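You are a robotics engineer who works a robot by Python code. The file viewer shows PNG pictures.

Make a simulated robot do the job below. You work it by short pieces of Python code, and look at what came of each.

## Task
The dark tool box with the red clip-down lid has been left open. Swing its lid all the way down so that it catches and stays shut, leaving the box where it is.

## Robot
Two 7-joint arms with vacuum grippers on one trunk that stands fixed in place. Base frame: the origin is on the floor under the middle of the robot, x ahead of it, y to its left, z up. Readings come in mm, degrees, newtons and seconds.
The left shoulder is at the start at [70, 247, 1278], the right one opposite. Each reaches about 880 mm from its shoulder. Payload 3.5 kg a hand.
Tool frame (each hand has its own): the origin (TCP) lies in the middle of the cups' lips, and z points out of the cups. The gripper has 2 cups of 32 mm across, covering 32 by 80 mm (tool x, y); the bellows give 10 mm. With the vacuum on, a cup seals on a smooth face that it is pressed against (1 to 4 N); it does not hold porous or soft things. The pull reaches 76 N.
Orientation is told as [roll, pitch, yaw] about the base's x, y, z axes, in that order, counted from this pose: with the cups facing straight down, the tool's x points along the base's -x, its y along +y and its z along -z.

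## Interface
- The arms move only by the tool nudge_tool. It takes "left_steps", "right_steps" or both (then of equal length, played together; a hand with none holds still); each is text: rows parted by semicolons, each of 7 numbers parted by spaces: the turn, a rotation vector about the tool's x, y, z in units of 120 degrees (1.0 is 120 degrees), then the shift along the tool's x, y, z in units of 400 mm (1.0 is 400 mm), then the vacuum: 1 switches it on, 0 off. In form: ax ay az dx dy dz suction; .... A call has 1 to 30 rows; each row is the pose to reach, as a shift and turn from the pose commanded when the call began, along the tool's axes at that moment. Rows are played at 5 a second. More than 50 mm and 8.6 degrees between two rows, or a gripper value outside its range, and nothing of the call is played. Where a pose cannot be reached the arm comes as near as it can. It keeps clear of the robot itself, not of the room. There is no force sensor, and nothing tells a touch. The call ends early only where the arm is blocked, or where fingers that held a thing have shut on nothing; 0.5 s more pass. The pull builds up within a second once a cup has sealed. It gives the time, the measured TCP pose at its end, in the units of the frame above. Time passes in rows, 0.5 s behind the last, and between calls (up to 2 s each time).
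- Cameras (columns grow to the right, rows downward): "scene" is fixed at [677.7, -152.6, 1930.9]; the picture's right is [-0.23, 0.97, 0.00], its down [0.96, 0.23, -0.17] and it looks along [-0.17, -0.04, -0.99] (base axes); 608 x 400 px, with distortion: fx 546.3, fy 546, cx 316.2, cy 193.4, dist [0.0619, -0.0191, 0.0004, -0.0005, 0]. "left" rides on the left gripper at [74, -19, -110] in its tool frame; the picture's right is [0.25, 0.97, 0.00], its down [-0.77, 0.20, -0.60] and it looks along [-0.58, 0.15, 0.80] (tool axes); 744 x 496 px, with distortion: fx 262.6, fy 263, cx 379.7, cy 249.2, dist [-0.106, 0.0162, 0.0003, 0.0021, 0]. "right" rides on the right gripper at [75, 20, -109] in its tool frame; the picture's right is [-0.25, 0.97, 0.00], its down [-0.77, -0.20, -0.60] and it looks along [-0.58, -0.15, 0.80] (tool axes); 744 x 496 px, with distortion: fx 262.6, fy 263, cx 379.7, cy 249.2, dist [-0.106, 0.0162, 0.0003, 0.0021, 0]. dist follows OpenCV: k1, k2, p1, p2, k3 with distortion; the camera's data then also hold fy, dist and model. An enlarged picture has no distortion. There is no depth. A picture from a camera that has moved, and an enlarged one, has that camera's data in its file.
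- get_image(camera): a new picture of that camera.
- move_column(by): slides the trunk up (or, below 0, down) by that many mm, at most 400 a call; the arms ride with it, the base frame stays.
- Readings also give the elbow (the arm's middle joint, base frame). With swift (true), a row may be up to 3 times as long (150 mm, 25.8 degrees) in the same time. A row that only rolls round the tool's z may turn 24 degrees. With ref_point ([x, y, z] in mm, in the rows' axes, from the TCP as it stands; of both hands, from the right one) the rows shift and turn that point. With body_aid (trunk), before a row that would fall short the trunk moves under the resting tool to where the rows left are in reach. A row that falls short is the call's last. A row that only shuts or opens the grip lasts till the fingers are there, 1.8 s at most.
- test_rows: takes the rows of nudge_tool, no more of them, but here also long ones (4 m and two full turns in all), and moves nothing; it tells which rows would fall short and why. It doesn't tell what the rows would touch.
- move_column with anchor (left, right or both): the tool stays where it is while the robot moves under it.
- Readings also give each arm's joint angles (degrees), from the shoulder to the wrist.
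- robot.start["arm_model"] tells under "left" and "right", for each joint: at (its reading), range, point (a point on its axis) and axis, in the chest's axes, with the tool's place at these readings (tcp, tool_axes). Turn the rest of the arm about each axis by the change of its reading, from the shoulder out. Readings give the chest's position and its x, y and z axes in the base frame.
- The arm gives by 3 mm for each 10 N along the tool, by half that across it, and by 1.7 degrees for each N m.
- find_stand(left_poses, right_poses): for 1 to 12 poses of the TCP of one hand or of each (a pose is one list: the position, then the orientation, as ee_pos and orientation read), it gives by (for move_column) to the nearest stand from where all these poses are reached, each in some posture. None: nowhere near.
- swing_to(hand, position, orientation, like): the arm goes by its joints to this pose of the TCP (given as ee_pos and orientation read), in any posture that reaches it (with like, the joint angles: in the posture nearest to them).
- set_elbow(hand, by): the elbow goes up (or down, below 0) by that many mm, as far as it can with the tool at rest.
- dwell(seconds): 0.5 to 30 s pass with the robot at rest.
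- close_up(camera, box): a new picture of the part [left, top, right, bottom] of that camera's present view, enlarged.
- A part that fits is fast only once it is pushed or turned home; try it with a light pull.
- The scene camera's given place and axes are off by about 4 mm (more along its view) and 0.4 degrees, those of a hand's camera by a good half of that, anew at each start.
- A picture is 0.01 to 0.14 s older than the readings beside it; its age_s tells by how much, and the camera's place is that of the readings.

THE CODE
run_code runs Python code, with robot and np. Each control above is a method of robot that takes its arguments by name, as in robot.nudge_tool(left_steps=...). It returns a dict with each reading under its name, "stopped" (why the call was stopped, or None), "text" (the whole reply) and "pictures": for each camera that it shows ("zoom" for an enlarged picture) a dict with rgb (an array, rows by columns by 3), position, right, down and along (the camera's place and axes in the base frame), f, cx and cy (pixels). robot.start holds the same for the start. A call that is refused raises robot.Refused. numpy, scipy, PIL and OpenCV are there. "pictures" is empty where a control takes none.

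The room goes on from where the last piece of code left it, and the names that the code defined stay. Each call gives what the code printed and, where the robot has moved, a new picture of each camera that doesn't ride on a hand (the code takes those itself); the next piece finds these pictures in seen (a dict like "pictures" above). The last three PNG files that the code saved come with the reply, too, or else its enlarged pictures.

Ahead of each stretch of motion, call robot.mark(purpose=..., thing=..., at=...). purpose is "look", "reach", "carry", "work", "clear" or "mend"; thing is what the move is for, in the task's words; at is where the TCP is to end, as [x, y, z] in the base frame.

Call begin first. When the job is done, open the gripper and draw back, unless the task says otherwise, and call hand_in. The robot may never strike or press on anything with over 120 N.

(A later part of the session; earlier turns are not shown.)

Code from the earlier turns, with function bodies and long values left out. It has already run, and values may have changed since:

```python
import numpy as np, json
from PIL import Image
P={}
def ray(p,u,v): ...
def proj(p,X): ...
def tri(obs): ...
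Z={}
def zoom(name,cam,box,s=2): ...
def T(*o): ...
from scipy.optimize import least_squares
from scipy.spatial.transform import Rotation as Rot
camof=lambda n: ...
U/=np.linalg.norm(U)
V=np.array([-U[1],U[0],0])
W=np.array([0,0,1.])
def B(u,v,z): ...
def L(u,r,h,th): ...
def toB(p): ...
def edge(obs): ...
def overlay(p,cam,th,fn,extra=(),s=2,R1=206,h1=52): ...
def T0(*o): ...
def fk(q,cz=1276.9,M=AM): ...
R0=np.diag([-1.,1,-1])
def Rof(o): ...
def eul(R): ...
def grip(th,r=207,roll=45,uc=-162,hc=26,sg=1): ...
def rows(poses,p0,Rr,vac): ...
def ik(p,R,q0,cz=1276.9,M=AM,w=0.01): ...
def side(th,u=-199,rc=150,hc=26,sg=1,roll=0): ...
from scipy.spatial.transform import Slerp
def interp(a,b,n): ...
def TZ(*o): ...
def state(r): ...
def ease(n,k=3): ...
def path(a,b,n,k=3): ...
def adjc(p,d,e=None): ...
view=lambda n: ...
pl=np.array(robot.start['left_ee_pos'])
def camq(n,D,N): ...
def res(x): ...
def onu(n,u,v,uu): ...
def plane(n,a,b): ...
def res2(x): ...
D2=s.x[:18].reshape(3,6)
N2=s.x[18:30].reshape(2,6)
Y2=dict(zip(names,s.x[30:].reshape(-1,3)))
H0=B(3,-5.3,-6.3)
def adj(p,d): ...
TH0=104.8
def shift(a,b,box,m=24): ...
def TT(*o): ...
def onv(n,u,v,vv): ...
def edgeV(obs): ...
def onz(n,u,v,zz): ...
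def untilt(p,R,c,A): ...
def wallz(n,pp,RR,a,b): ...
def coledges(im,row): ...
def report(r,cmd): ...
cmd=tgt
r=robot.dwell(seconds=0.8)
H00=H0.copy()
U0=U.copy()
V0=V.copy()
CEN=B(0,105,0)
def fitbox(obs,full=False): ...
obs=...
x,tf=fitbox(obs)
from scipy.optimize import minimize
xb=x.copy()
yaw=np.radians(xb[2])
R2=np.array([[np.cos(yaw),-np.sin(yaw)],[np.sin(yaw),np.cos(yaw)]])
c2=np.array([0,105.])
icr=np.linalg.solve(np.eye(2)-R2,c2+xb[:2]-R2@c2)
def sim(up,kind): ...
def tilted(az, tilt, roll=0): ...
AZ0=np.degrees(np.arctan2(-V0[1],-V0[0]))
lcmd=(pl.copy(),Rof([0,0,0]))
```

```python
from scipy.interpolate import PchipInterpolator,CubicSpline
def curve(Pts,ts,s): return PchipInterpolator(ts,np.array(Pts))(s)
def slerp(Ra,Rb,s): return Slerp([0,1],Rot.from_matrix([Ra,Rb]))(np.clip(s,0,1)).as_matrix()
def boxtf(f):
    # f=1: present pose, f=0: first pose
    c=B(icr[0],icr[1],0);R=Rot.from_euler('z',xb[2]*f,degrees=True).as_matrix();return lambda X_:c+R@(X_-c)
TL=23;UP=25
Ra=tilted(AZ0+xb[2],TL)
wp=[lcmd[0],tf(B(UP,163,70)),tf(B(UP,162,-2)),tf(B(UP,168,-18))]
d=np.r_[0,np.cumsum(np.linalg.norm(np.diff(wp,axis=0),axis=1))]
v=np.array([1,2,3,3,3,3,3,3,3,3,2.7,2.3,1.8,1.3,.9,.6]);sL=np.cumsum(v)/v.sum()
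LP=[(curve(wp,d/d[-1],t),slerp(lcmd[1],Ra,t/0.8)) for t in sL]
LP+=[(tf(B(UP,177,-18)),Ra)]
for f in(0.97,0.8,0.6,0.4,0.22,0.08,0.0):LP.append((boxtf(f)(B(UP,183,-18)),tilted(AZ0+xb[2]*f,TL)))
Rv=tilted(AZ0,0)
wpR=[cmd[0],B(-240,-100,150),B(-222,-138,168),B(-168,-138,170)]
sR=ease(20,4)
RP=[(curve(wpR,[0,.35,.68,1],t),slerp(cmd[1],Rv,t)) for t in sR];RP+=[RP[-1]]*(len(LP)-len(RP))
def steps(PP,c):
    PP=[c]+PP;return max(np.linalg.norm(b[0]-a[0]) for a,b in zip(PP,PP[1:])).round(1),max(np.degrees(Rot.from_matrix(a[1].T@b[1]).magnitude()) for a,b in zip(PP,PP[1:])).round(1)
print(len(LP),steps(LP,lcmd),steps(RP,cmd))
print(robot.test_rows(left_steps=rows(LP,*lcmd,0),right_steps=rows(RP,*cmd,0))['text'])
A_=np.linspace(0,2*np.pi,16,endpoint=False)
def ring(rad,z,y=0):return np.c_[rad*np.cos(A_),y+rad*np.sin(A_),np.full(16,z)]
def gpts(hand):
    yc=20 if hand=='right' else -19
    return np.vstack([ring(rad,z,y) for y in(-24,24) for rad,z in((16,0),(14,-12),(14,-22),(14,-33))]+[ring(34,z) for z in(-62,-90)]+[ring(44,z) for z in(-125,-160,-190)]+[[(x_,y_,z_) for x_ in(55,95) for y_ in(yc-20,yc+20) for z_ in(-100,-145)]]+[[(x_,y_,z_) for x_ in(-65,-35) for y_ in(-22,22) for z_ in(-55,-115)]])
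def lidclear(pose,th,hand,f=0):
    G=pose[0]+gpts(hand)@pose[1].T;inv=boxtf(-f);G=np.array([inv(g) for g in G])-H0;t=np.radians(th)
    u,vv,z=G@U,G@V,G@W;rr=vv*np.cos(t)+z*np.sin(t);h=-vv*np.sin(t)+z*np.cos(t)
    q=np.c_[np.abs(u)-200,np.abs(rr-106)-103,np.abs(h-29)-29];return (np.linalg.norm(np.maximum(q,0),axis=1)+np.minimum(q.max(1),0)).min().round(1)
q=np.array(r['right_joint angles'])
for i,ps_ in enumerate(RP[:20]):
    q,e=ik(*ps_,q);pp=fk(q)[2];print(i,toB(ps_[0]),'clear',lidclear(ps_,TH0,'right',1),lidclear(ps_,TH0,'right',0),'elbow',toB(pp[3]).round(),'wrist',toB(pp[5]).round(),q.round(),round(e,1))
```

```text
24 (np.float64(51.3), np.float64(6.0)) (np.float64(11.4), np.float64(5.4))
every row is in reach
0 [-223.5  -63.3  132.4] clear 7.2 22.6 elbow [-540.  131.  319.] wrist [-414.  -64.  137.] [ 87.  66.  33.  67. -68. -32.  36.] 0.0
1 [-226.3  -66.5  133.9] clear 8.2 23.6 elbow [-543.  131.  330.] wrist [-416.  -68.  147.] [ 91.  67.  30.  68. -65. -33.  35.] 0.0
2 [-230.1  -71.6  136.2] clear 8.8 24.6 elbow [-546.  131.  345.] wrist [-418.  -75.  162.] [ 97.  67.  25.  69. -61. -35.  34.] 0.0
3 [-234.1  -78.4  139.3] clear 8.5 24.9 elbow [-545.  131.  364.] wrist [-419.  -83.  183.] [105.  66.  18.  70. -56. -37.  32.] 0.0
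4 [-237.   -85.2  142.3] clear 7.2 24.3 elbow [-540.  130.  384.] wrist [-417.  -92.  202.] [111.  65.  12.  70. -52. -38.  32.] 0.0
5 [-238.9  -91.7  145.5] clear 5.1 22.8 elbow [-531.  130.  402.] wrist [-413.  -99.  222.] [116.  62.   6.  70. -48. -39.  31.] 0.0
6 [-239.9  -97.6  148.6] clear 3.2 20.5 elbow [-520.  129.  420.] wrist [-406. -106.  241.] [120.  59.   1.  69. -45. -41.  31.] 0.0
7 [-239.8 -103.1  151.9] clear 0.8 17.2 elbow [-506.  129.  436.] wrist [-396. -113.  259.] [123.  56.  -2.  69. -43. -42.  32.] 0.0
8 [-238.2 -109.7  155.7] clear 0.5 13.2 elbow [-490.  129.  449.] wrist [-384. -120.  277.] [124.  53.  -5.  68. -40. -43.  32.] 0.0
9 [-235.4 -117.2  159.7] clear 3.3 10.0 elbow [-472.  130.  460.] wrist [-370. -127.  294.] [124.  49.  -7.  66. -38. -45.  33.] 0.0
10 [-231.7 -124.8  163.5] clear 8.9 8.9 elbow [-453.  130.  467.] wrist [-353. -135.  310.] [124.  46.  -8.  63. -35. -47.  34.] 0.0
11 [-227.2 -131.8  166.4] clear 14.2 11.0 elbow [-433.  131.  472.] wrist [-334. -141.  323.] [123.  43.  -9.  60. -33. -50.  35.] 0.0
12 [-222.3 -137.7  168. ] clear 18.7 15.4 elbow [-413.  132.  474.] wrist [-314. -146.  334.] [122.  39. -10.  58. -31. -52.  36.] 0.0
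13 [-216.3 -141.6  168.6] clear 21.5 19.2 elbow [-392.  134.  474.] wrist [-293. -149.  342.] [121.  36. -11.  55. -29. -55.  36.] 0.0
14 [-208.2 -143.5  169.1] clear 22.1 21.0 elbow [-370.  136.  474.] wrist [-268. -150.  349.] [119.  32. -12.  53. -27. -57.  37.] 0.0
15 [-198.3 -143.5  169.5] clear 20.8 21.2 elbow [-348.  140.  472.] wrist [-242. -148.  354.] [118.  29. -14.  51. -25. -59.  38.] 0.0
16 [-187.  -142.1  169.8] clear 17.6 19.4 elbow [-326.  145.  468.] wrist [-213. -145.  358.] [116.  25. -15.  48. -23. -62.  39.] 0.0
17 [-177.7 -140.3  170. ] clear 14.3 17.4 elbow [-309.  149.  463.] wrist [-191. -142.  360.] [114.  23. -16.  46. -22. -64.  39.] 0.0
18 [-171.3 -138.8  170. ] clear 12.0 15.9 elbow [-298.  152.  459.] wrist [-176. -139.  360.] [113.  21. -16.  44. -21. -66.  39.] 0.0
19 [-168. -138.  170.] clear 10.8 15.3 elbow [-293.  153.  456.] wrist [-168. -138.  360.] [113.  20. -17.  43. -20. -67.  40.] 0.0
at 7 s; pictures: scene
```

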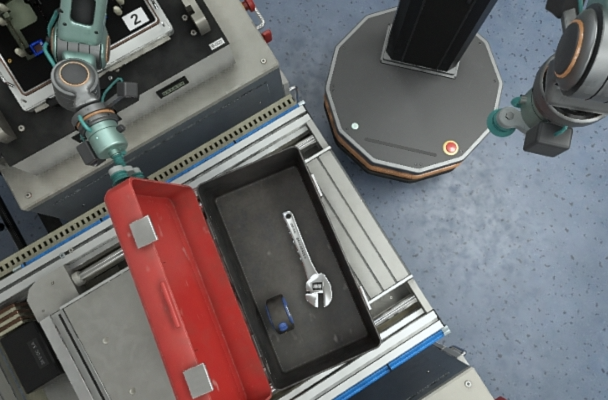

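```python
v=np.array([1,2,3,3,3,3,3,3,3,3,3,2.7,2.3,1.8,1.3,.9,.6]);sL=np.cumsum(v)/v.sum()
LP=[(curve(wp,d/d[-1],t),slerp(lcmd[1],Ra,t/0.8)) for t in sL]
LP+=[(tf(B(UP,177,-18)),Ra)]
for f in(0.97,0.8,0.6,0.4,0.22,0.08,0.0):LP.append((boxtf(f)(B(UP,183,-18)),tilted(AZ0+xb[2]*f,TL)))
wpR=[cmd[0],B(-232,-100,136),B(-226,-140,150),B(-168,-138,170)]
sR=ease(22,3);sRot=np.r_[np.zeros(3),ease(19,4)]
RP=[(curve(wpR,[0,.2,.45,1],t),slerp(cmd[1],Rv,t2)) for t,t2 in zip(sR,sRot)];RP+=[RP[-1]]*(len(LP)-len(RP))
print(len(LP),steps(LP,lcmd),steps(RP,cmd))
print(robot.test_rows(left_steps=rows(LP,*lcmd,0),right_steps=rows(RP,*cmd,0))['text'])
q=np.array(r['right_joint angles'])
for i,ps_ in enumerate(RP[:22]):
    q,e=ik(*ps_,q);pp=fk(q)[2];print(i,toB(ps_[0]),'clear',lidclear(ps_,TH0,'right',1),lidclear(ps_,TH0,'right',0),'elbow',toB(pp[3]).round(),'wrist',toB(pp[5]).round(),q.round(),round(e,1))
def boxclear(pose,hand,f=0):
    G=pose[0]+gpts(hand)@pose[1].T;inv=boxtf(-f);G=np.array([inv(g) for g in G])-H0
    q=np.c_[np.abs(G@U)-200,np.abs(G@V-206.5)-1.5,np.abs(G@W+62)-62];return (np.linalg.norm(np.maximum(q,0),axis=1)+np.minimum(q.max(1),0)).min().round(1)
for i,ps_ in enumerate(LP[8:19]):print(i+8,toB(ps_[0]),boxclear(ps_,'left',1),lidclear(ps_,TH0,'left',1))
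print(boxclear(LP[-1],'left',0))
```

```text
25 (np.float64(47.6), np.float64(5.5)) (np.float64(10.4), np.float64(5.7))
every row is in reach
0 [-223.3  -65.1  131.8] clear 7.4 23.3 elbow [-537.  131.  312.] wrist [-413.  -65.  132.] [ 84.  65.  35.  65. -71. -31.  38.] 0.0
1 [-225.8  -71.9  132.2] clear 8.8 25.8 elbow [-534.  130.  306.] wrist [-416.  -72.  132.] [ 82.  65.  37.  62. -72. -32.  40.] 0.0
2 [-228.9  -81.8  133.2] clear 11.3 28.9 elbow [-529.  130.  297.] wrist [-419.  -82.  133.] [ 79.  64.  41.  57. -73. -33.  43.] 0.0
3 [-231.   -91.2  134.5] clear 12.4 30.0 elbow [-526.  130.  295.] wrist [-421.  -92.  139.] [ 78.  63.  42.  54. -73. -35.  45.] 0.0
4 [-232. -100.  136.] clear 11.7 29.1 elbow [-523.  128.  300.] wrist [-422. -102.  150.] [ 80.  63.  41.  52. -71. -37.  46.] 0.0
5 [-232.2 -109.   138.1] clear 10.3 26.8 elbow [-520.  126.  311.] wrist [-420. -112.  166.] [ 84.  63.  37.  51. -68. -39.  46.] 0.0
6 [-231.8 -118.5  141. ] clear 12.6 24.4 elbow [-514.  123.  328.] wrist [-416. -124.  187.] [ 90.  62.  30.  51. -64. -41.  45.] 0.0
7 [-230.8 -127.5  144.2] clear 18.1 23.8 elbow [-505.  120.  344.] wrist [-410. -134.  208.] [ 95.  60.  24.  50. -61. -43.  45.] 0.0
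8 [-228.9 -135.   147.3] clear 23.7 24.4 elbow [-494.  117.  359.] wrist [-401. -143.  228.] [100.  58.  18.  49. -58. -45.  46.] 0.0
9 [-226. -140.  150.] clear 27.0 24.9 elbow [-482.  116.  376.] wrist [-389. -149.  247.] [104.  55.  12.  48. -55. -46.  46.] 0.0
10 [-222.5 -143.2  152.2] clear 28.7 25.5 elbow [-468.  115.  392.] wrist [-375. -153.  265.] [107.  52.   6.  48. -53. -47.  46.] 0.0
11 [-218.8 -146.1  154.4] clear 30.0 26.7 elbow [-452.  116.  406.] wrist [-359. -156.  282.] [110.  49.   2.  48. -51. -48.  47.] 0.0
12 [-214.8 -148.5  156.6] clear 31.0 28.4 elbow [-435.  117.  417.] wrist [-342. -158.  297.] [112.  46.  -2.  47. -49. -49.  47.] 0.0
13 [-210.5 -150.3  158.6] clear 31.5 29.7 elbow [-418.  119.  427.] wrist [-323. -160.  311.] [113.  42.  -6.  47. -47. -51.  48.] 0.0
14 [-205.9 -151.4  160.6] clear 31.4 30.4 elbow [-400.  121.  434.] wrist [-303. -160.  324.] [113.  39.  -9.  46. -45. -53.  48.] 0.0
15 [-200.8 -151.7  162.5] clear 30.5 30.4 elbow [-382.  124.  440.] wrist [-282. -160.  334.] [113.  36. -11.  44. -43. -55.  49.] 0.0
16 [-195.3 -151.1  164.2] clear 28.9 29.5 elbow [-363.  128.  443.] wrist [-259. -158.  343.] [113.  32. -14.  43. -41. -58.  50.] 0.0
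17 [-189.4 -149.6  165.9] clear 26.2 27.5 elbow [-344.  133.  444.] wrist [-235. -155.  350.] [112.  29. -16.  42. -39. -60.  50.] 0.0
18 [-182.8 -147.   167.4] clear 22.1 24.6 elbow [-326.  138.  444.] wrist [-211. -150.  355.] [112.  26. -18.  40. -37. -63.  51.] 0.0
19 [-175.7 -143.1  168.8] clear 17.0 19.7 elbow [-311.  143.  444.] wrist [-190. -145.  358.] [111.  23. -19.  39. -36. -65.  51.] 0.0
20 [-170.7 -139.9  169.6] clear 13.0 16.8 elbow [-300.  147.  444.] wrist [-175. -140.  360.] [111.  21. -20.  39. -35. -66.  52.] 0.0
21 [-168. -138.  170.] clear 10.8 15.3 elbow [-295.  149.  443.] wrist [-168. -138.  360.] [110.  20. -21.  39. -35. -67.  52.] 0.0
8 [ 44.2 156.4 173.6] 168.0 195.4
9 [ 44.2 144.2 139. ] 133.7 178.8
10 [ 44.1 136.6 103.8] 100.3 166.7
11 [ 44.  133.7  71.6] 70.8 158.3
12 [ 43.9 133.1  42.2] 45.5 150.2
13 [ 43.8 132.7  17.7] 30.4 143.6
14 [ 43.8 132.6   0.6] 26.2 139.1
15 [ 44.2 135.  -10.7] 19.6 138.5
16 [ 44.7 138.6 -18. ] 13.2 140.2
17 [ 46.  147.5 -18. ] 6.5 148.9
18 [ 46.3 154.3 -18. ] -0.4 155.4
0.5
at 7 s; pictures: scene
```

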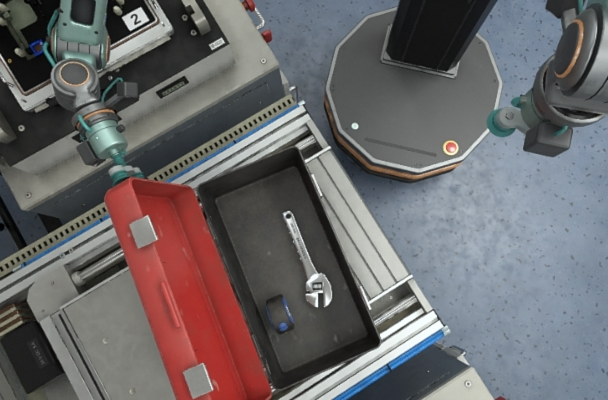

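```python
robot.mark(purpose='mend',thing='dark tool box',at=[float(x) for x in LP[-1][0].round()])
r=robot.nudge_tool(left_steps=rows(LP,*lcmd,0),right_steps=rows(RP,*cmd,0));cmd=RP[-1];lcmd=LP[-1]
print(r['text']);report(r,cmd);print('left',toB(np.array(r['left_ee_pos'])),toB(lcmd[0]))
for c in['left','right','scene']:
    P[c+'6']=robot.get_image(camera=c)['pictures'][c]
overlay(P['right6'],3,TH0,'o1.png',R1=208);overlay(P['left6'],1,TH0,'o2.png',R1=208)
zoom('s12','scene',[90,110,450,400]);overlay(Z['s12'],0,TH0,'s12.png',R1=208)
```

```text
t: 13.5
left_ee_pos: [595.3, -134.3, 902.9]
left_orientation: [0.3, -23.0, -45.8]
left_joint angles: [98.5, -18.1, 39.4, 66.2, 26.0, -8.9, -38.3]
left_elbow: [404.6, 118.4, 1302.8]
right_ee_pos: [681.3, -497.2, 1092.9]
right_orientation: [-0.2, 0.0, -45.3]
right_joint angles: [112.2, 20.0, -19.0, 42.0, -26.7, -67.0, 44.7]
right_elbow: [386.5, -377.1, 1376.5]
left joints allow a turn about the tool's z of: [140.0, -290.0]
right joints allow a turn about the tool's z of: [200.0, -240.0]
trunk travel left (down, up): [-774.0, 66.0]
chest position: [1.1, -0.5, 1277.6]
chest axes: [[1.0, -0.0001, -0.0006], [0.0001, 1.0, 0.0006], [0.0006, -0.0006, 1.0]]
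t 13.5 stopped None | tcp [-169.  -137.2  170.7] aim [-168. -138.  170.] rot err [ 0.2  -0.   -0.05] | chest [1.1, -0.5, 1277.6] [0.0006, -0.0006, 1.0] | elbow [-294.3  155.5  454.3] | left [595.3, -134.3, 902.9] | q [112.2, 20.0, -19.0, 42.0, -26.7, -67.0, 44.7]
left [ 24.9 181.4 -19.3] [ 25. 183. -18.]
s12 (397, 608, 3) {'f': 752.5, 'cx': 366.2, 'cy': 114.6}
at 14 s; pictures: scene, o1.png, o2.png, s12.png
```

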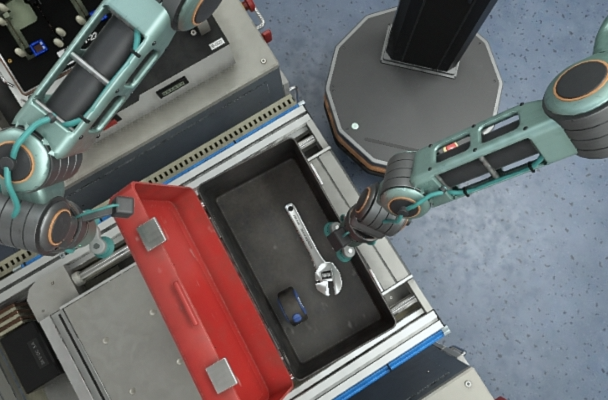

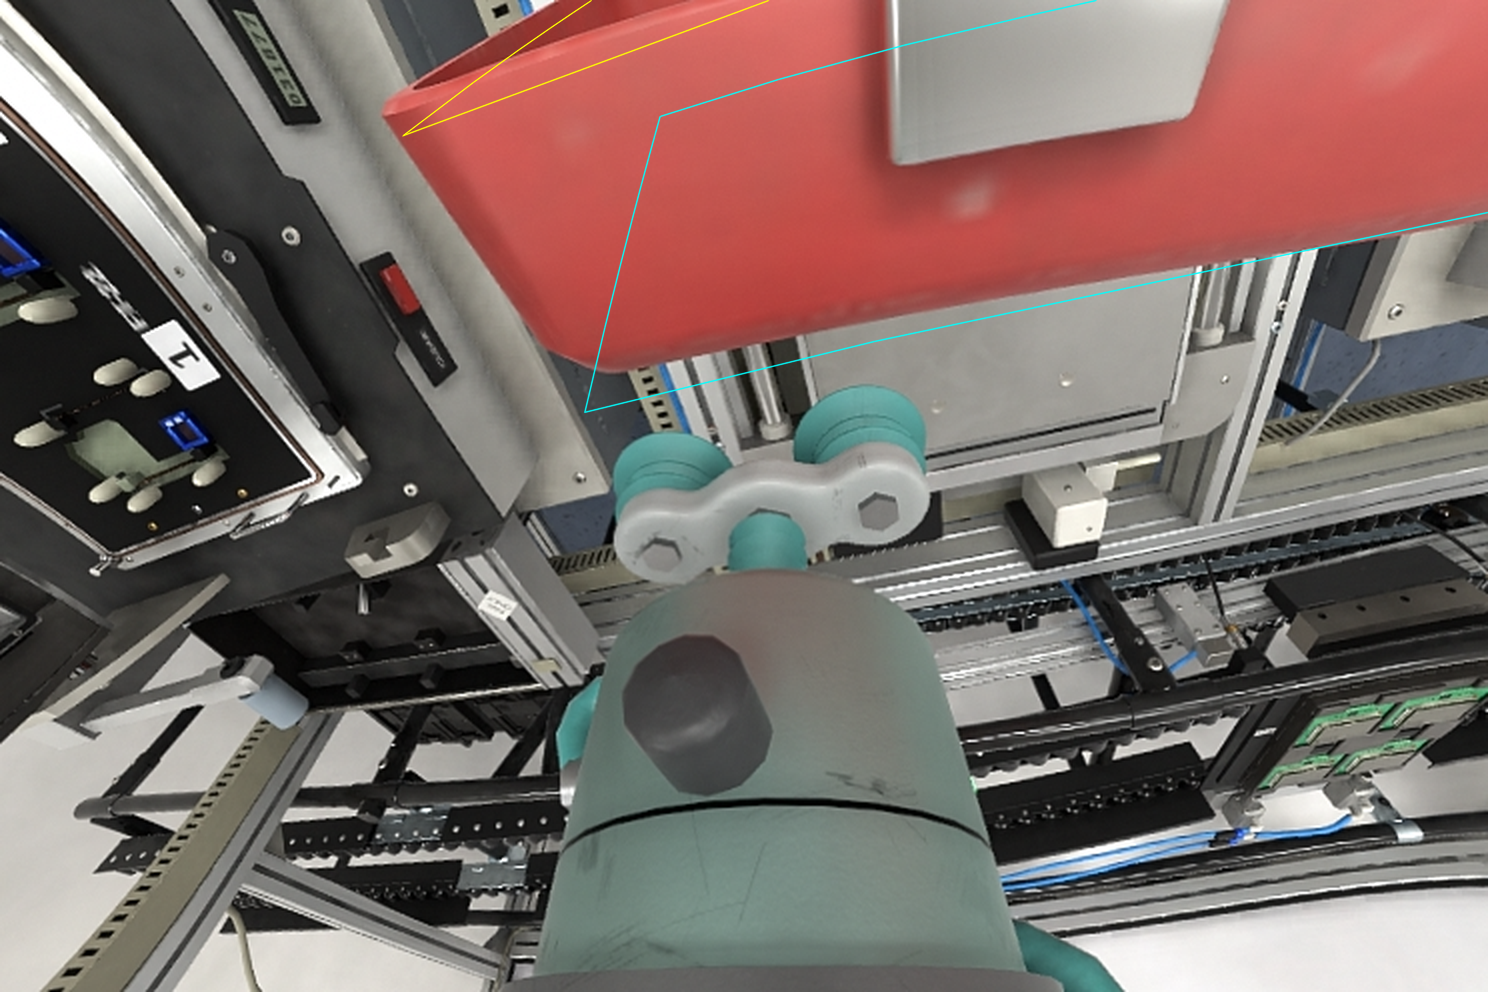

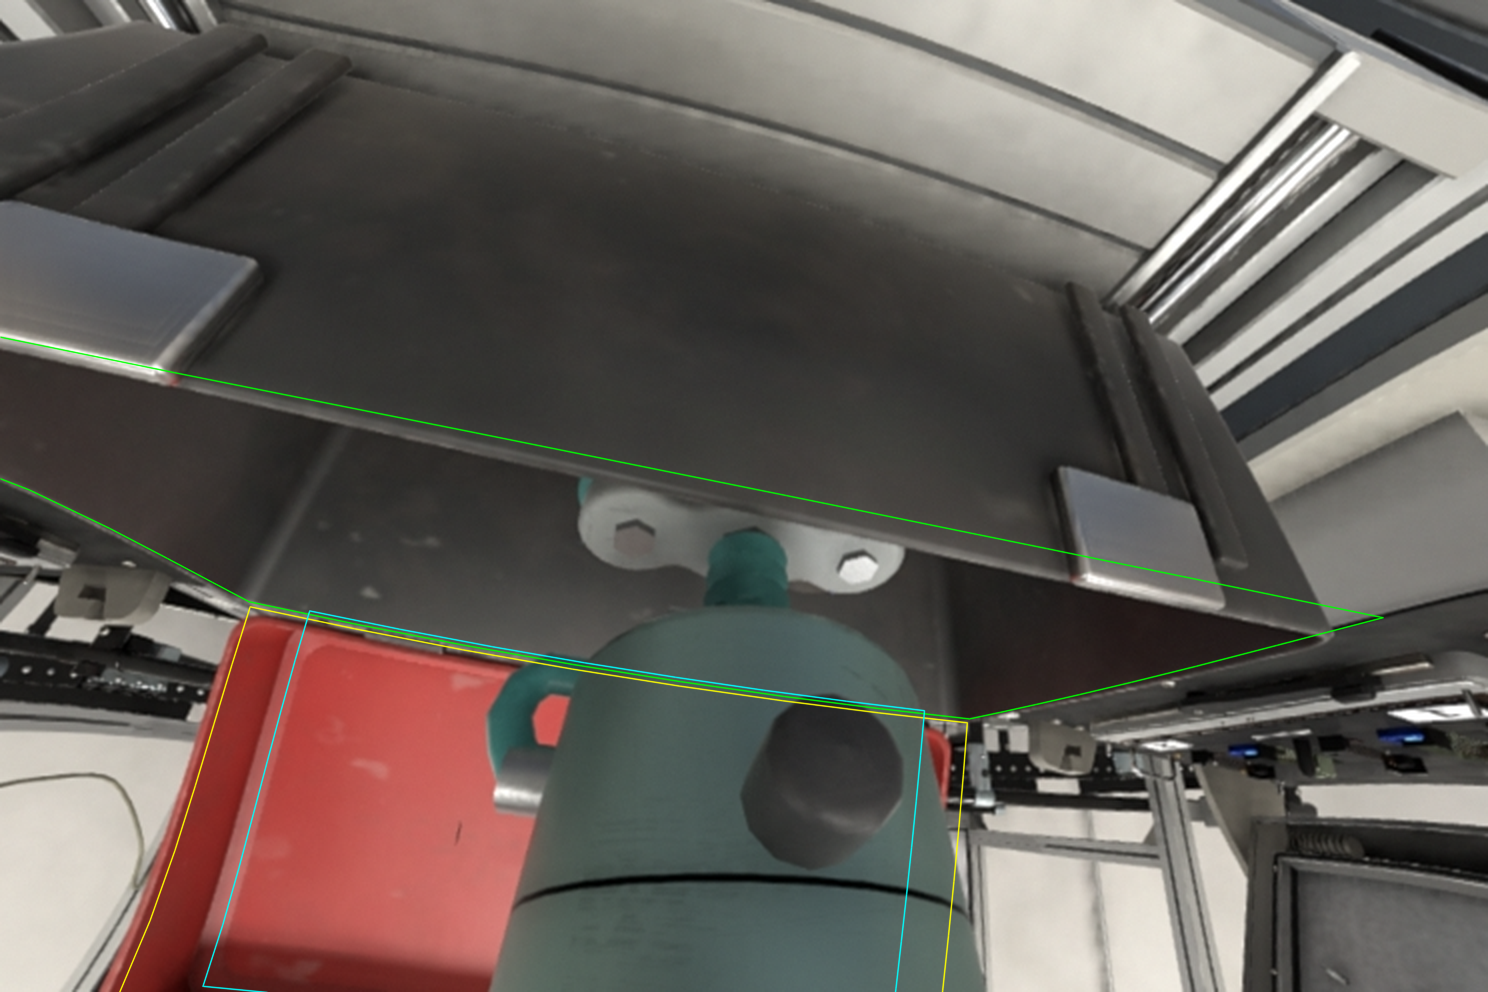

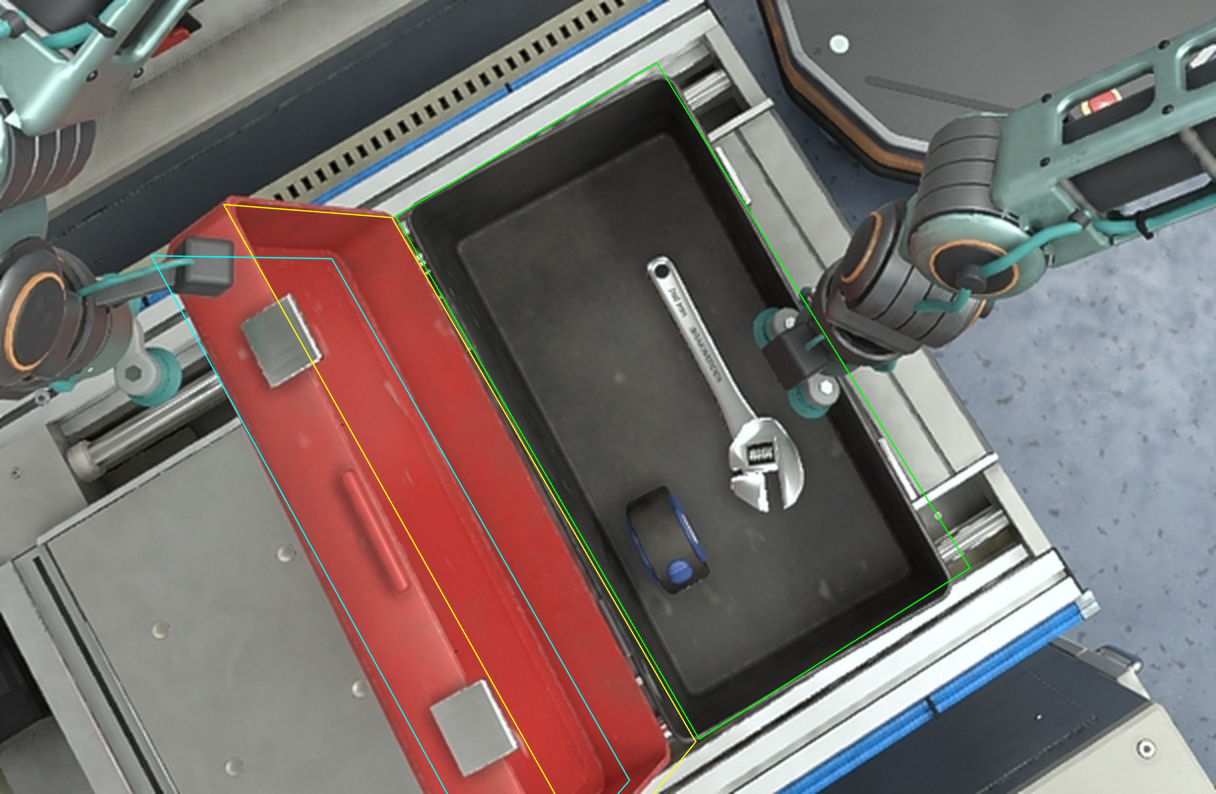

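```python
obs=[('rimFA','s12',668,77),('rimBA','s12',410,213),('rimFB','s12',950,590),('rimBB','s12',684,740),('hole','s12',661,270),('cA1','s12',290,295),('cA2','s12',323,357),('cA3','s12',240,323),('cA4','s12',273,387),('cB1','s12',485,679),('cB2','s12',520,748),('cB3','s12',431,708),('cB4','s12',466,776),('keepA1','s12',719,148),('keepA2','s12',748,203),('keepB1','s12',883,439),('keepB2','s12',915,497)]
x,tf=fitbox(obs,True);x,tf=fitbox(obs)
print('tape button then',onz('s3',628,352,-65),'now',onz('s12',680,572,-65))
```

```text
du dv yaw [ 4.1 -4.1 -2.6  0.  -0.   1. ] rms 0.69
du dv yaw [ 4.  -4.2 -2.6] rms 0.7
tape button then [102.8  64.4 -65. ] now [105.5  41.3 -65. ]
at 14 s; pictures: none, as the robot has not moved
```

```python
xb2=x.copy();H0=tf(H00);Rz=Rot.from_euler('z',xb2[2],degrees=True).as_matrix();U=Rz@U0;V=Rz@V0;AZ=AZ0+xb2[2]
def support(th,u=45):
    R=tilted(AZ,np.interp(th,[10,56],[65,40]));return L(u,206,0,th)-R@[-15,0,-18],R
def pusher(th,u=-163,rc=186,h=58):
    return L(u,rc,h,th)-16*V,tilted(AZ,0)
S0=support(57)
l0=toB(lcmd[0]);wp=[lcmd[0],B(l0[0]+1,l0[1]-9,-8),B(l0[0]+8,160,55),S0[0]]
d=np.r_[0,np.cumsum(np.linalg.norm(np.diff(wp,axis=0),axis=1))]
LP=[(curve(wp,d/d[-1],t),slerp(lcmd[1],S0[1],(t-.15)/.85)) for t in ease(9,3)]
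ths=[110,107.5,105,102.5,99.5,96,92,88,84,80,76,72.5,69.5,67,65,63.5]
RP=[pusher(t) for t in ths]
r0=toB(cmd[0])
for i in range(5):
    p_=toB(RP[i][0]);RP[i]=(B(p_[0],max(p_[1],r0[1]+3),max(p_[2],r0[2])),slerp(cmd[1],RP[i][1],(i+1)/3))
LP+=[LP[-1]]*(len(RP)-len(LP))
print(r0,steps(LP,lcmd),steps(RP,cmd))
print(robot.test_rows(left_steps=rows(LP,*lcmd,0),right_steps=rows(RP,*cmd,0))['text'])
for t,a,b in zip(ths,LP,RP):print(t,toB(a[0]),boxclear(a,'left'),lidclear(a,min(t,TH0),'left'),toB(b[0]),lidclear(b,min(t,TH0),'right'))
L2=[support(t) for t in np.linspace(50,11,7)];R2_=[pusher(t+7,u=uu) for t,uu in zip(np.linspace(50,11,7),np.linspace(-160,-112,7))]
print(robot.test_rows(left_steps=rows(LP+L2,*lcmd,0),right_steps=rows(RP+R2_,*cmd,0))['text'],boxclear(L2[-1],'left'),toB(L2[-1][0]))
```

```text
[-161.1 -141.3  170. ] (np.float64(27.2), np.float64(2.9)) (np.float64(13.6), np.float64(0.9))
every row is in reach
110 [ 17.8 181.6 -11.6] 3.3 154.1 [-163.  -134.1  170. ] 10.9
107.5 [ 19.6 174.2   3.5] 15.1 150.7 [-163.  -127.2  170. ] 4.6
105 [ 22.2 167.2  29.6] 31.9 154.7 [-163.  -120.2  170. ] -1.8
102.5 [ 25.3 159.8  55.5] 56.7 154.5 [-163.  -112.9  170. ] -0.8
99.5 [ 29.2 149.9  79.8] 82.3 147.4 [-163.  -103.9  173.9] -0.9
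96 [ 33.8 138.6 103.6] 108.3 134.3 [-163.   -93.1  178.9] -0.3
92 [ 39.1 126.  126.8] 134.5 114.5 [-163.   -80.5  183.9] 0.0
88 [ 43.  116.9 141.9] 152.0 95.2 [-163.   -67.5  187.9] -0.0
84 [ 45.  112.1 149.3] 160.7 80.0 [-163.   -54.2  191. ] -0.0
80 [ 45.  112.1 149.3] 160.7 67.2 [-163.   -40.8  193.2] -0.0
76 [ 45.  112.1 149.3] 160.7 56.1 [-163.   -27.3  194.5] -0.0
72.5 [ 45.  112.1 149.3] 160.7 47.2 [-163.   -15.4  194.8] -0.0
69.5 [ 45.  112.1 149.3] 160.7 37.6 [-163.    -5.2  194.5] -0.0
67 [ 45.  112.1 149.3] 160.7 29.6 [-163.     3.3  193.9] -0.0
65 [ 45.  112.1 149.3] 160.7 23.0 [-163.    10.   193.1] -0.0
63.5 [ 45.  112.1 149.3] 160.7 18.1 [-163.    15.1  192.3] -0.0
every row is in reach 6.7 [ 45.  192.4  18. ]
at 14 s; pictures: scene
```

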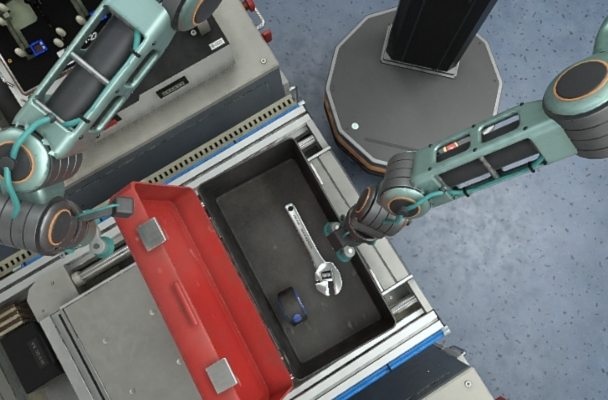

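```python
robot.mark(purpose='work',thing='red lid of the tool box',at=[float(x) for x in RP[-1][0].round()])
r=robot.nudge_tool(left_steps=rows(LP,*lcmd,0),right_steps=rows(RP,*cmd,0));cmd=RP[-1];lcmd=LP[-1]
report(r,cmd);print('left',toB(np.array(r['left_ee_pos'])),toB(lcmd[0]))
for c in['left','right','scene']:
    P[c+'7']=robot.get_image(camera=c)['pictures'][c]
overlay(P['right7'],3,57,'o1.png',R1=208);overlay(P['left7'],1,57,'o2.png',R1=208)
zoom('s13','scene',[90,110,450,400]);overlay(Z['s13'],0,57,'s13.png',R1=208)
```

```text
t 17.8 stopped None | tcp [-164.4   17.2  192.9] aim [-163.    15.1  192.3] rot err [0.2  0.1  0.06] | chest [0.7, 0.0, 1277.6] [0.0002, -0.0002, 1.0] | elbow [-249.5  260.   586.8] | left [666.4, -169.6, 1069.7] | q [133.8, -0.5, -28.6, 91.0, -28.5, -43.2, 47.9]
left [ 46.3 112.7 147.5] [ 45.  112.1 149.3]
s13 (397, 608, 3) {'f': 752.5, 'cx': 366.2, 'cy': 114.6}
at 18 s; pictures: scene, o1.png, o2.png, s13.png
```

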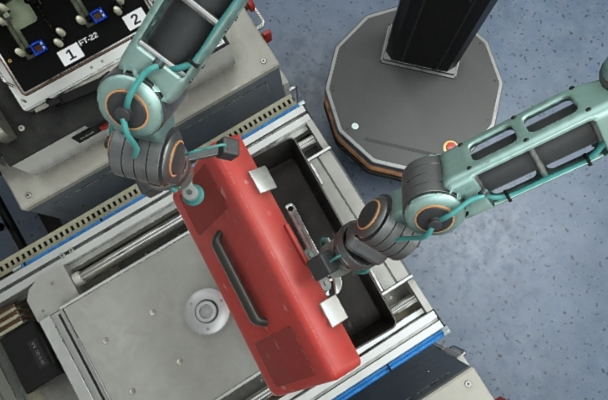

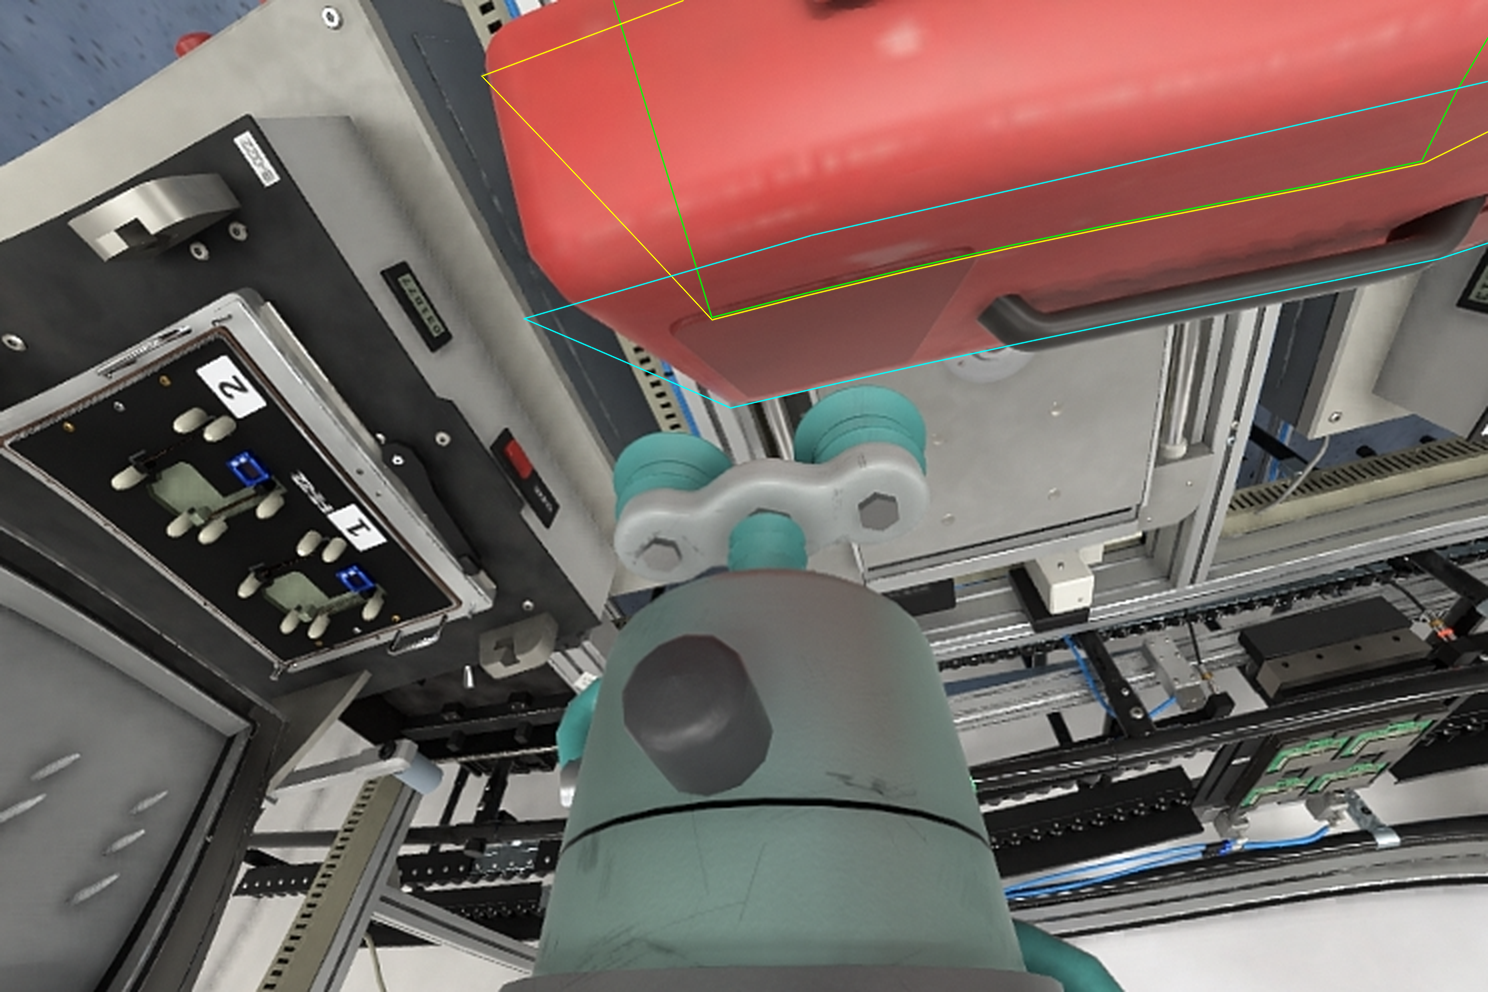

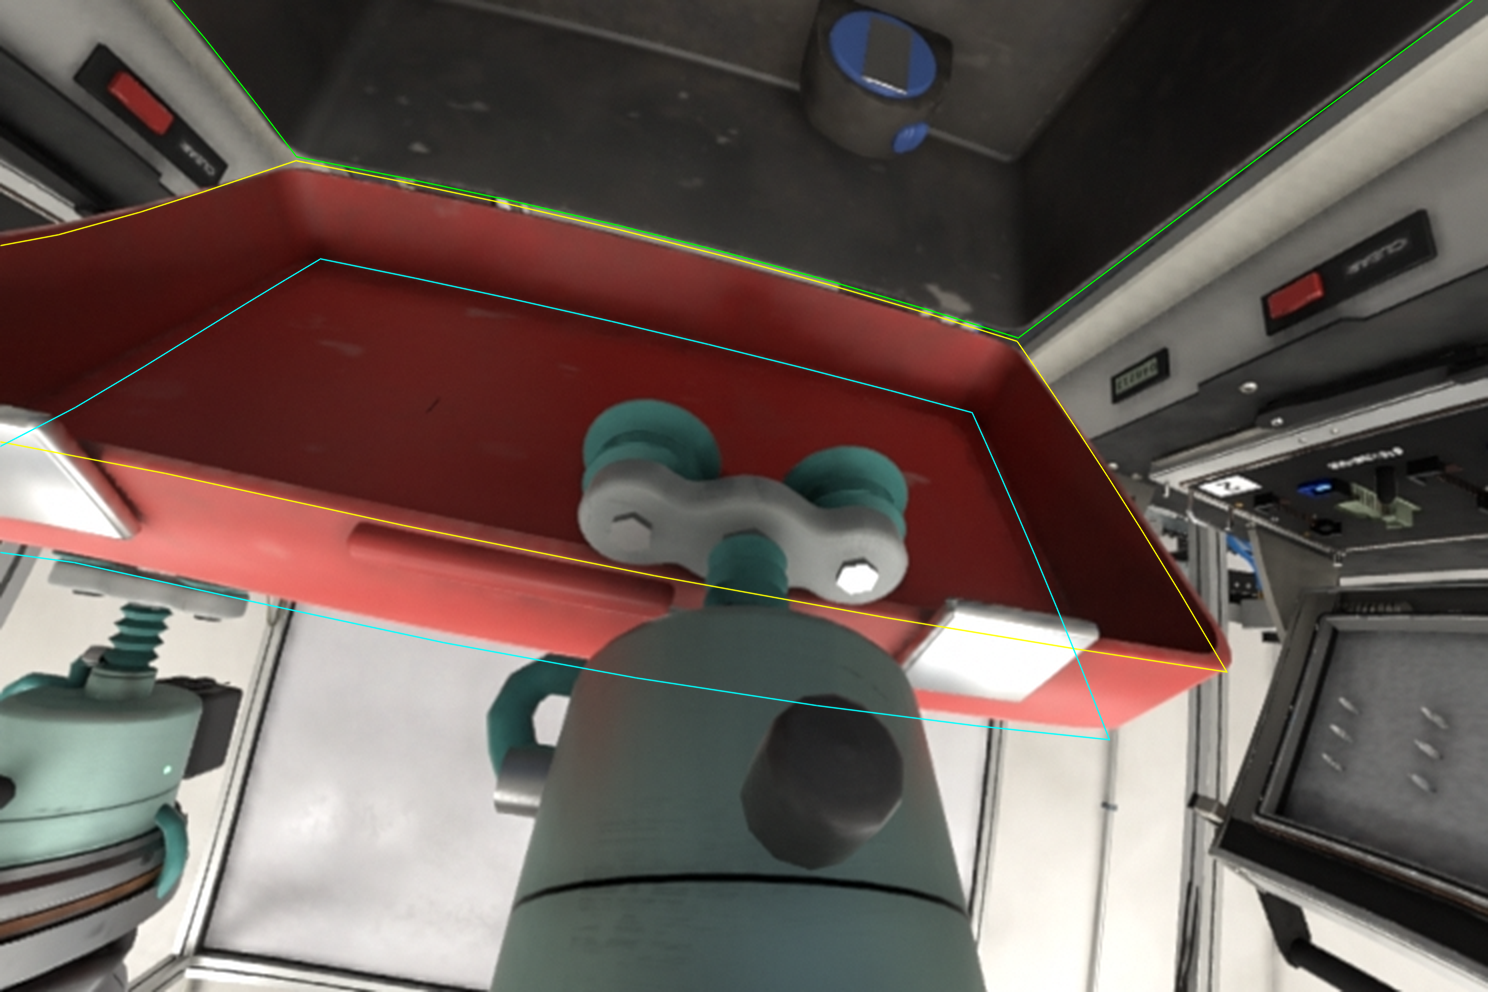

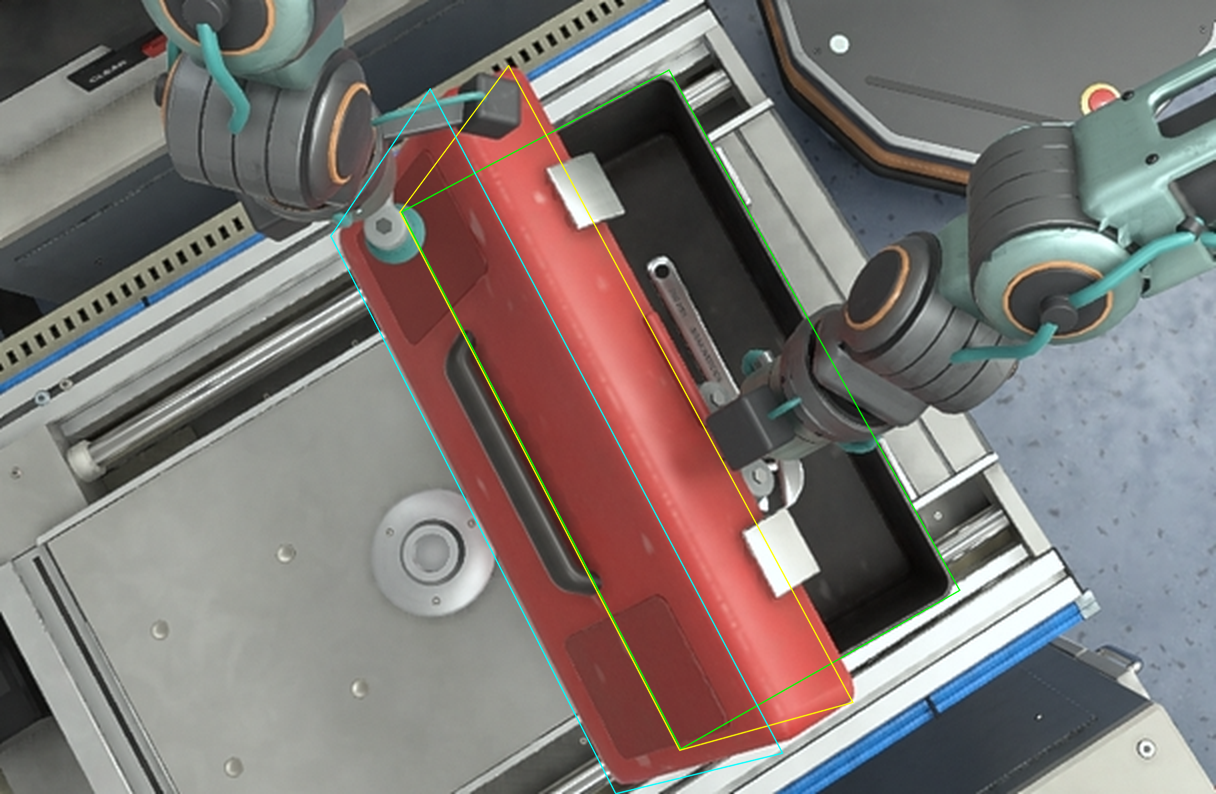

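```python
thL=57-(57-10)*ease(11,3)
LP=[support(t,42) for t in thL];e0=LP[-1]
LP+=[(e0[0]+dv*V+dz*W,e0[1]) for dv,dz in[(7,0),(17,0),(28,1),(41,3),(54,6),(62,8)]]
hover=B(-60,172,70)
wpR=[cmd[0],B(-135,80,178),B(-90,145,128),B(-66,168,104),hover]
RP=[(curve(wpR,[0,5,10,14,17],i+1),cmd[1]) for i in range(17)]
print(steps(LP,lcmd),steps(RP,cmd),robot.test_rows(left_steps=rows(LP,*lcmd,0),right_steps=rows(RP,*cmd,0))['text'])
from scipy.spatial.distance import cdist
ok=True
for t,a,b in zip(list(thL)+[10,10,10,0,0,0],LP,RP):
    hh=cdist(a[0]+gpts('left')@a[1].T,b[0]+gpts('right')@b[1].T).min().round();cl=lidclear(b,t,'right');bc=boxclear(a,'left')
    print(round(t,1),toB(a[0]),bc,toB(b[0]),cl,hh);ok&=(hh>30 and cl>5 and bc>2)
print(ok)
if ok:
    robot.mark(purpose='work',thing='red lid of the tool box',at=[float(x) for x in B(-60,172,44).round()])
    r=robot.nudge_tool(left_steps=rows(LP,*lcmd,0),right_steps=rows(RP,*cmd,0));cmd=RP[-1];lcmd=LP[-1]
    report(r,cmd);print('left',toB(np.array(r['left_ee_pos'])),toB(lcmd[0]))
    for c in['left','right','scene']:
        P[c+'8']=robot.get_image(camera=c)['pictures'][c]
    overlay(P['right8'],3,0,'o1.png',R1=208);Image.fromarray(P['left8']['rgb']).resize((1488,992),Image.LANCZOS).save('o2.png')
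    zoom('s14','scene',[90,110,450,400]);overlay(Z['s14'],0,0,'s14.png',R1=208)
```

```text
(np.float64(18.1), np.float64(2.8)) (np.float64(21.0), np.float64(0.0)) every row is in reach
55.3 [ 42.  117.1 145.8] 155.2 [-158.8   28.1  191.6] 14.9 141.0
51.8 [ 42.  126.4 138.4] 144.0 [-154.    41.2  189.4] 14.2 137.0
46.6 [ 42.  139.5 126.2] 127.1 [-148.5   54.3  186.3] 19.0 135.0
41.3 [ 42.  151.4 112.9] 109.7 [-142.1   67.3  182.3] 23.9 134.0
36.1 [ 42.  162.   98.4] 92.1 [-135.   80.  178.] 29.2 133.0
30.9 [ 42.  171.2  83. ] 74.2 [-126.6   93.6  171.1] 32.6 131.0
25.7 [ 42.  178.9  66.8] 56.1 [-117.1  108.1  160.8] 33.1 124.0
20.4 [ 42.  185.2  49.9] 37.9 [-107.4  122.4  148.8] 33.1 114.0
15.2 [ 42.  189.9  32.4] 19.8 [-98.1 135.2 137.2] 34.7 105.0
11.7 [ 42.  192.1  20.6] 8.6 [-90. 145. 128.] 34.6 97.0
10.0 [ 42.  192.9  14.6] 5.3 [-82.7 152.7 121.6] 32.4 88.0
10 [ 42.  199.9  14.6] 0.1 [-75.8 159.4 116.3] 26.0 82.0
10 [ 42.  209.9  14.6] 8.0 [-70.  164.6 110.8] 19.8 80.0
10 [ 42.  220.9  15.6] 18.4 [-66. 168. 104.] 12.5 82.0
0 [ 42.  233.9  17.6] 30.9 [-63.3 170.1  94.7] 36.7 88.0
0 [ 42.  246.9  20.6] 44.0 [-61.1 171.6  83.1] 25.1 85.0
0 [ 42.  254.9  22.6] 52.0 [-60. 172.  70.] 12.0 77.0
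False
at 18 s; pictures: scene
```

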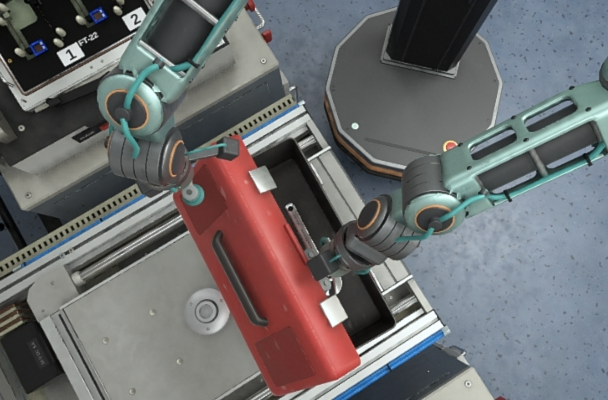

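```python
thL=57-(57-11.7)*ease(10,3)
LP=[support(t,42) for t in thL];e0=LP[-1]
LP+=[(e0[0]+dv*V+dz*W,e0[1]) for dv,dz in[(7,0),(17,0),(28,0),(41,1),(54,3),(62,4)]]
hover=B(-60,172,72)
wpR=[cmd[0],B(-135,80,178),B(-90,145,133),B(-66,168,107),hover]
RP=[(curve(wpR,[0,4.5,9,13,16],i+1),cmd[1]) for i in range(16)]
tt=robot.test_rows(left_steps=rows(LP,*lcmd,0),right_steps=rows(RP,*cmd,0))['text'];ok=tt.startswith('every')
for t,a,b in zip(list(thL)+[11.7,11.7,11.7,0,0,0],LP,RP):
    hh=cdist(a[0]+gpts('left')@a[1].T,b[0]+gpts('right')@b[1].T).min().round();cl=lidclear(b,t,'right');bc=boxclear(a,'left');ok&=(hh>30 and cl>5 and bc>2)
print(ok)
if ok:
    robot.mark(purpose='work',thing='red lid of the tool box',at=[float(x) for x in B(-60,172,44).round()])
    r=robot.nudge_tool(left_steps=rows(LP,*lcmd,0),right_steps=rows(RP,*cmd,0));cmd=RP[-1];lcmd=LP[-1]
    report(r,cmd);print('left',toB(np.array(r['left_ee_pos'])),toB(lcmd[0]))
    for c in['left','right','scene']:
        P[c+'8']=robot.get_image(camera=c)['pictures'][c]
    overlay(P['right8'],3,0,'o1.png',R1=208);Image.fromarray(P['left8']['rgb']).resize((1488,992),Image.LANCZOS).save('o2.png')
    zoom('s14','scene',[90,110,450,400]);overlay(Z['s14'],0,0,'s14.png',R1=208)
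```

```text
True
t 21.5 stopped None | tcp [-58.7 171.7  73.5] aim [-60. 172.  72.] rot err [0.2  0.1  0.06] | chest [0.4, -0.7, 1278.4] [0.0008, -0.0005, 1.0] | elbow [-182.6  302.3  544.5] | left [569.8, -68.2, 944.9] | q [127.4, -10.9, -4.3, 100.6, -11.1, -26.4, 59.1]
left [ 42.5 252.7  22.7] [ 42.  254.1  24.4]
s14 (397, 608, 3) {'f': 752.5, 'cx': 366.2, 'cy': 114.6}
at 21 s; pictures: scene, o1.png, o2.png, s14.png
```

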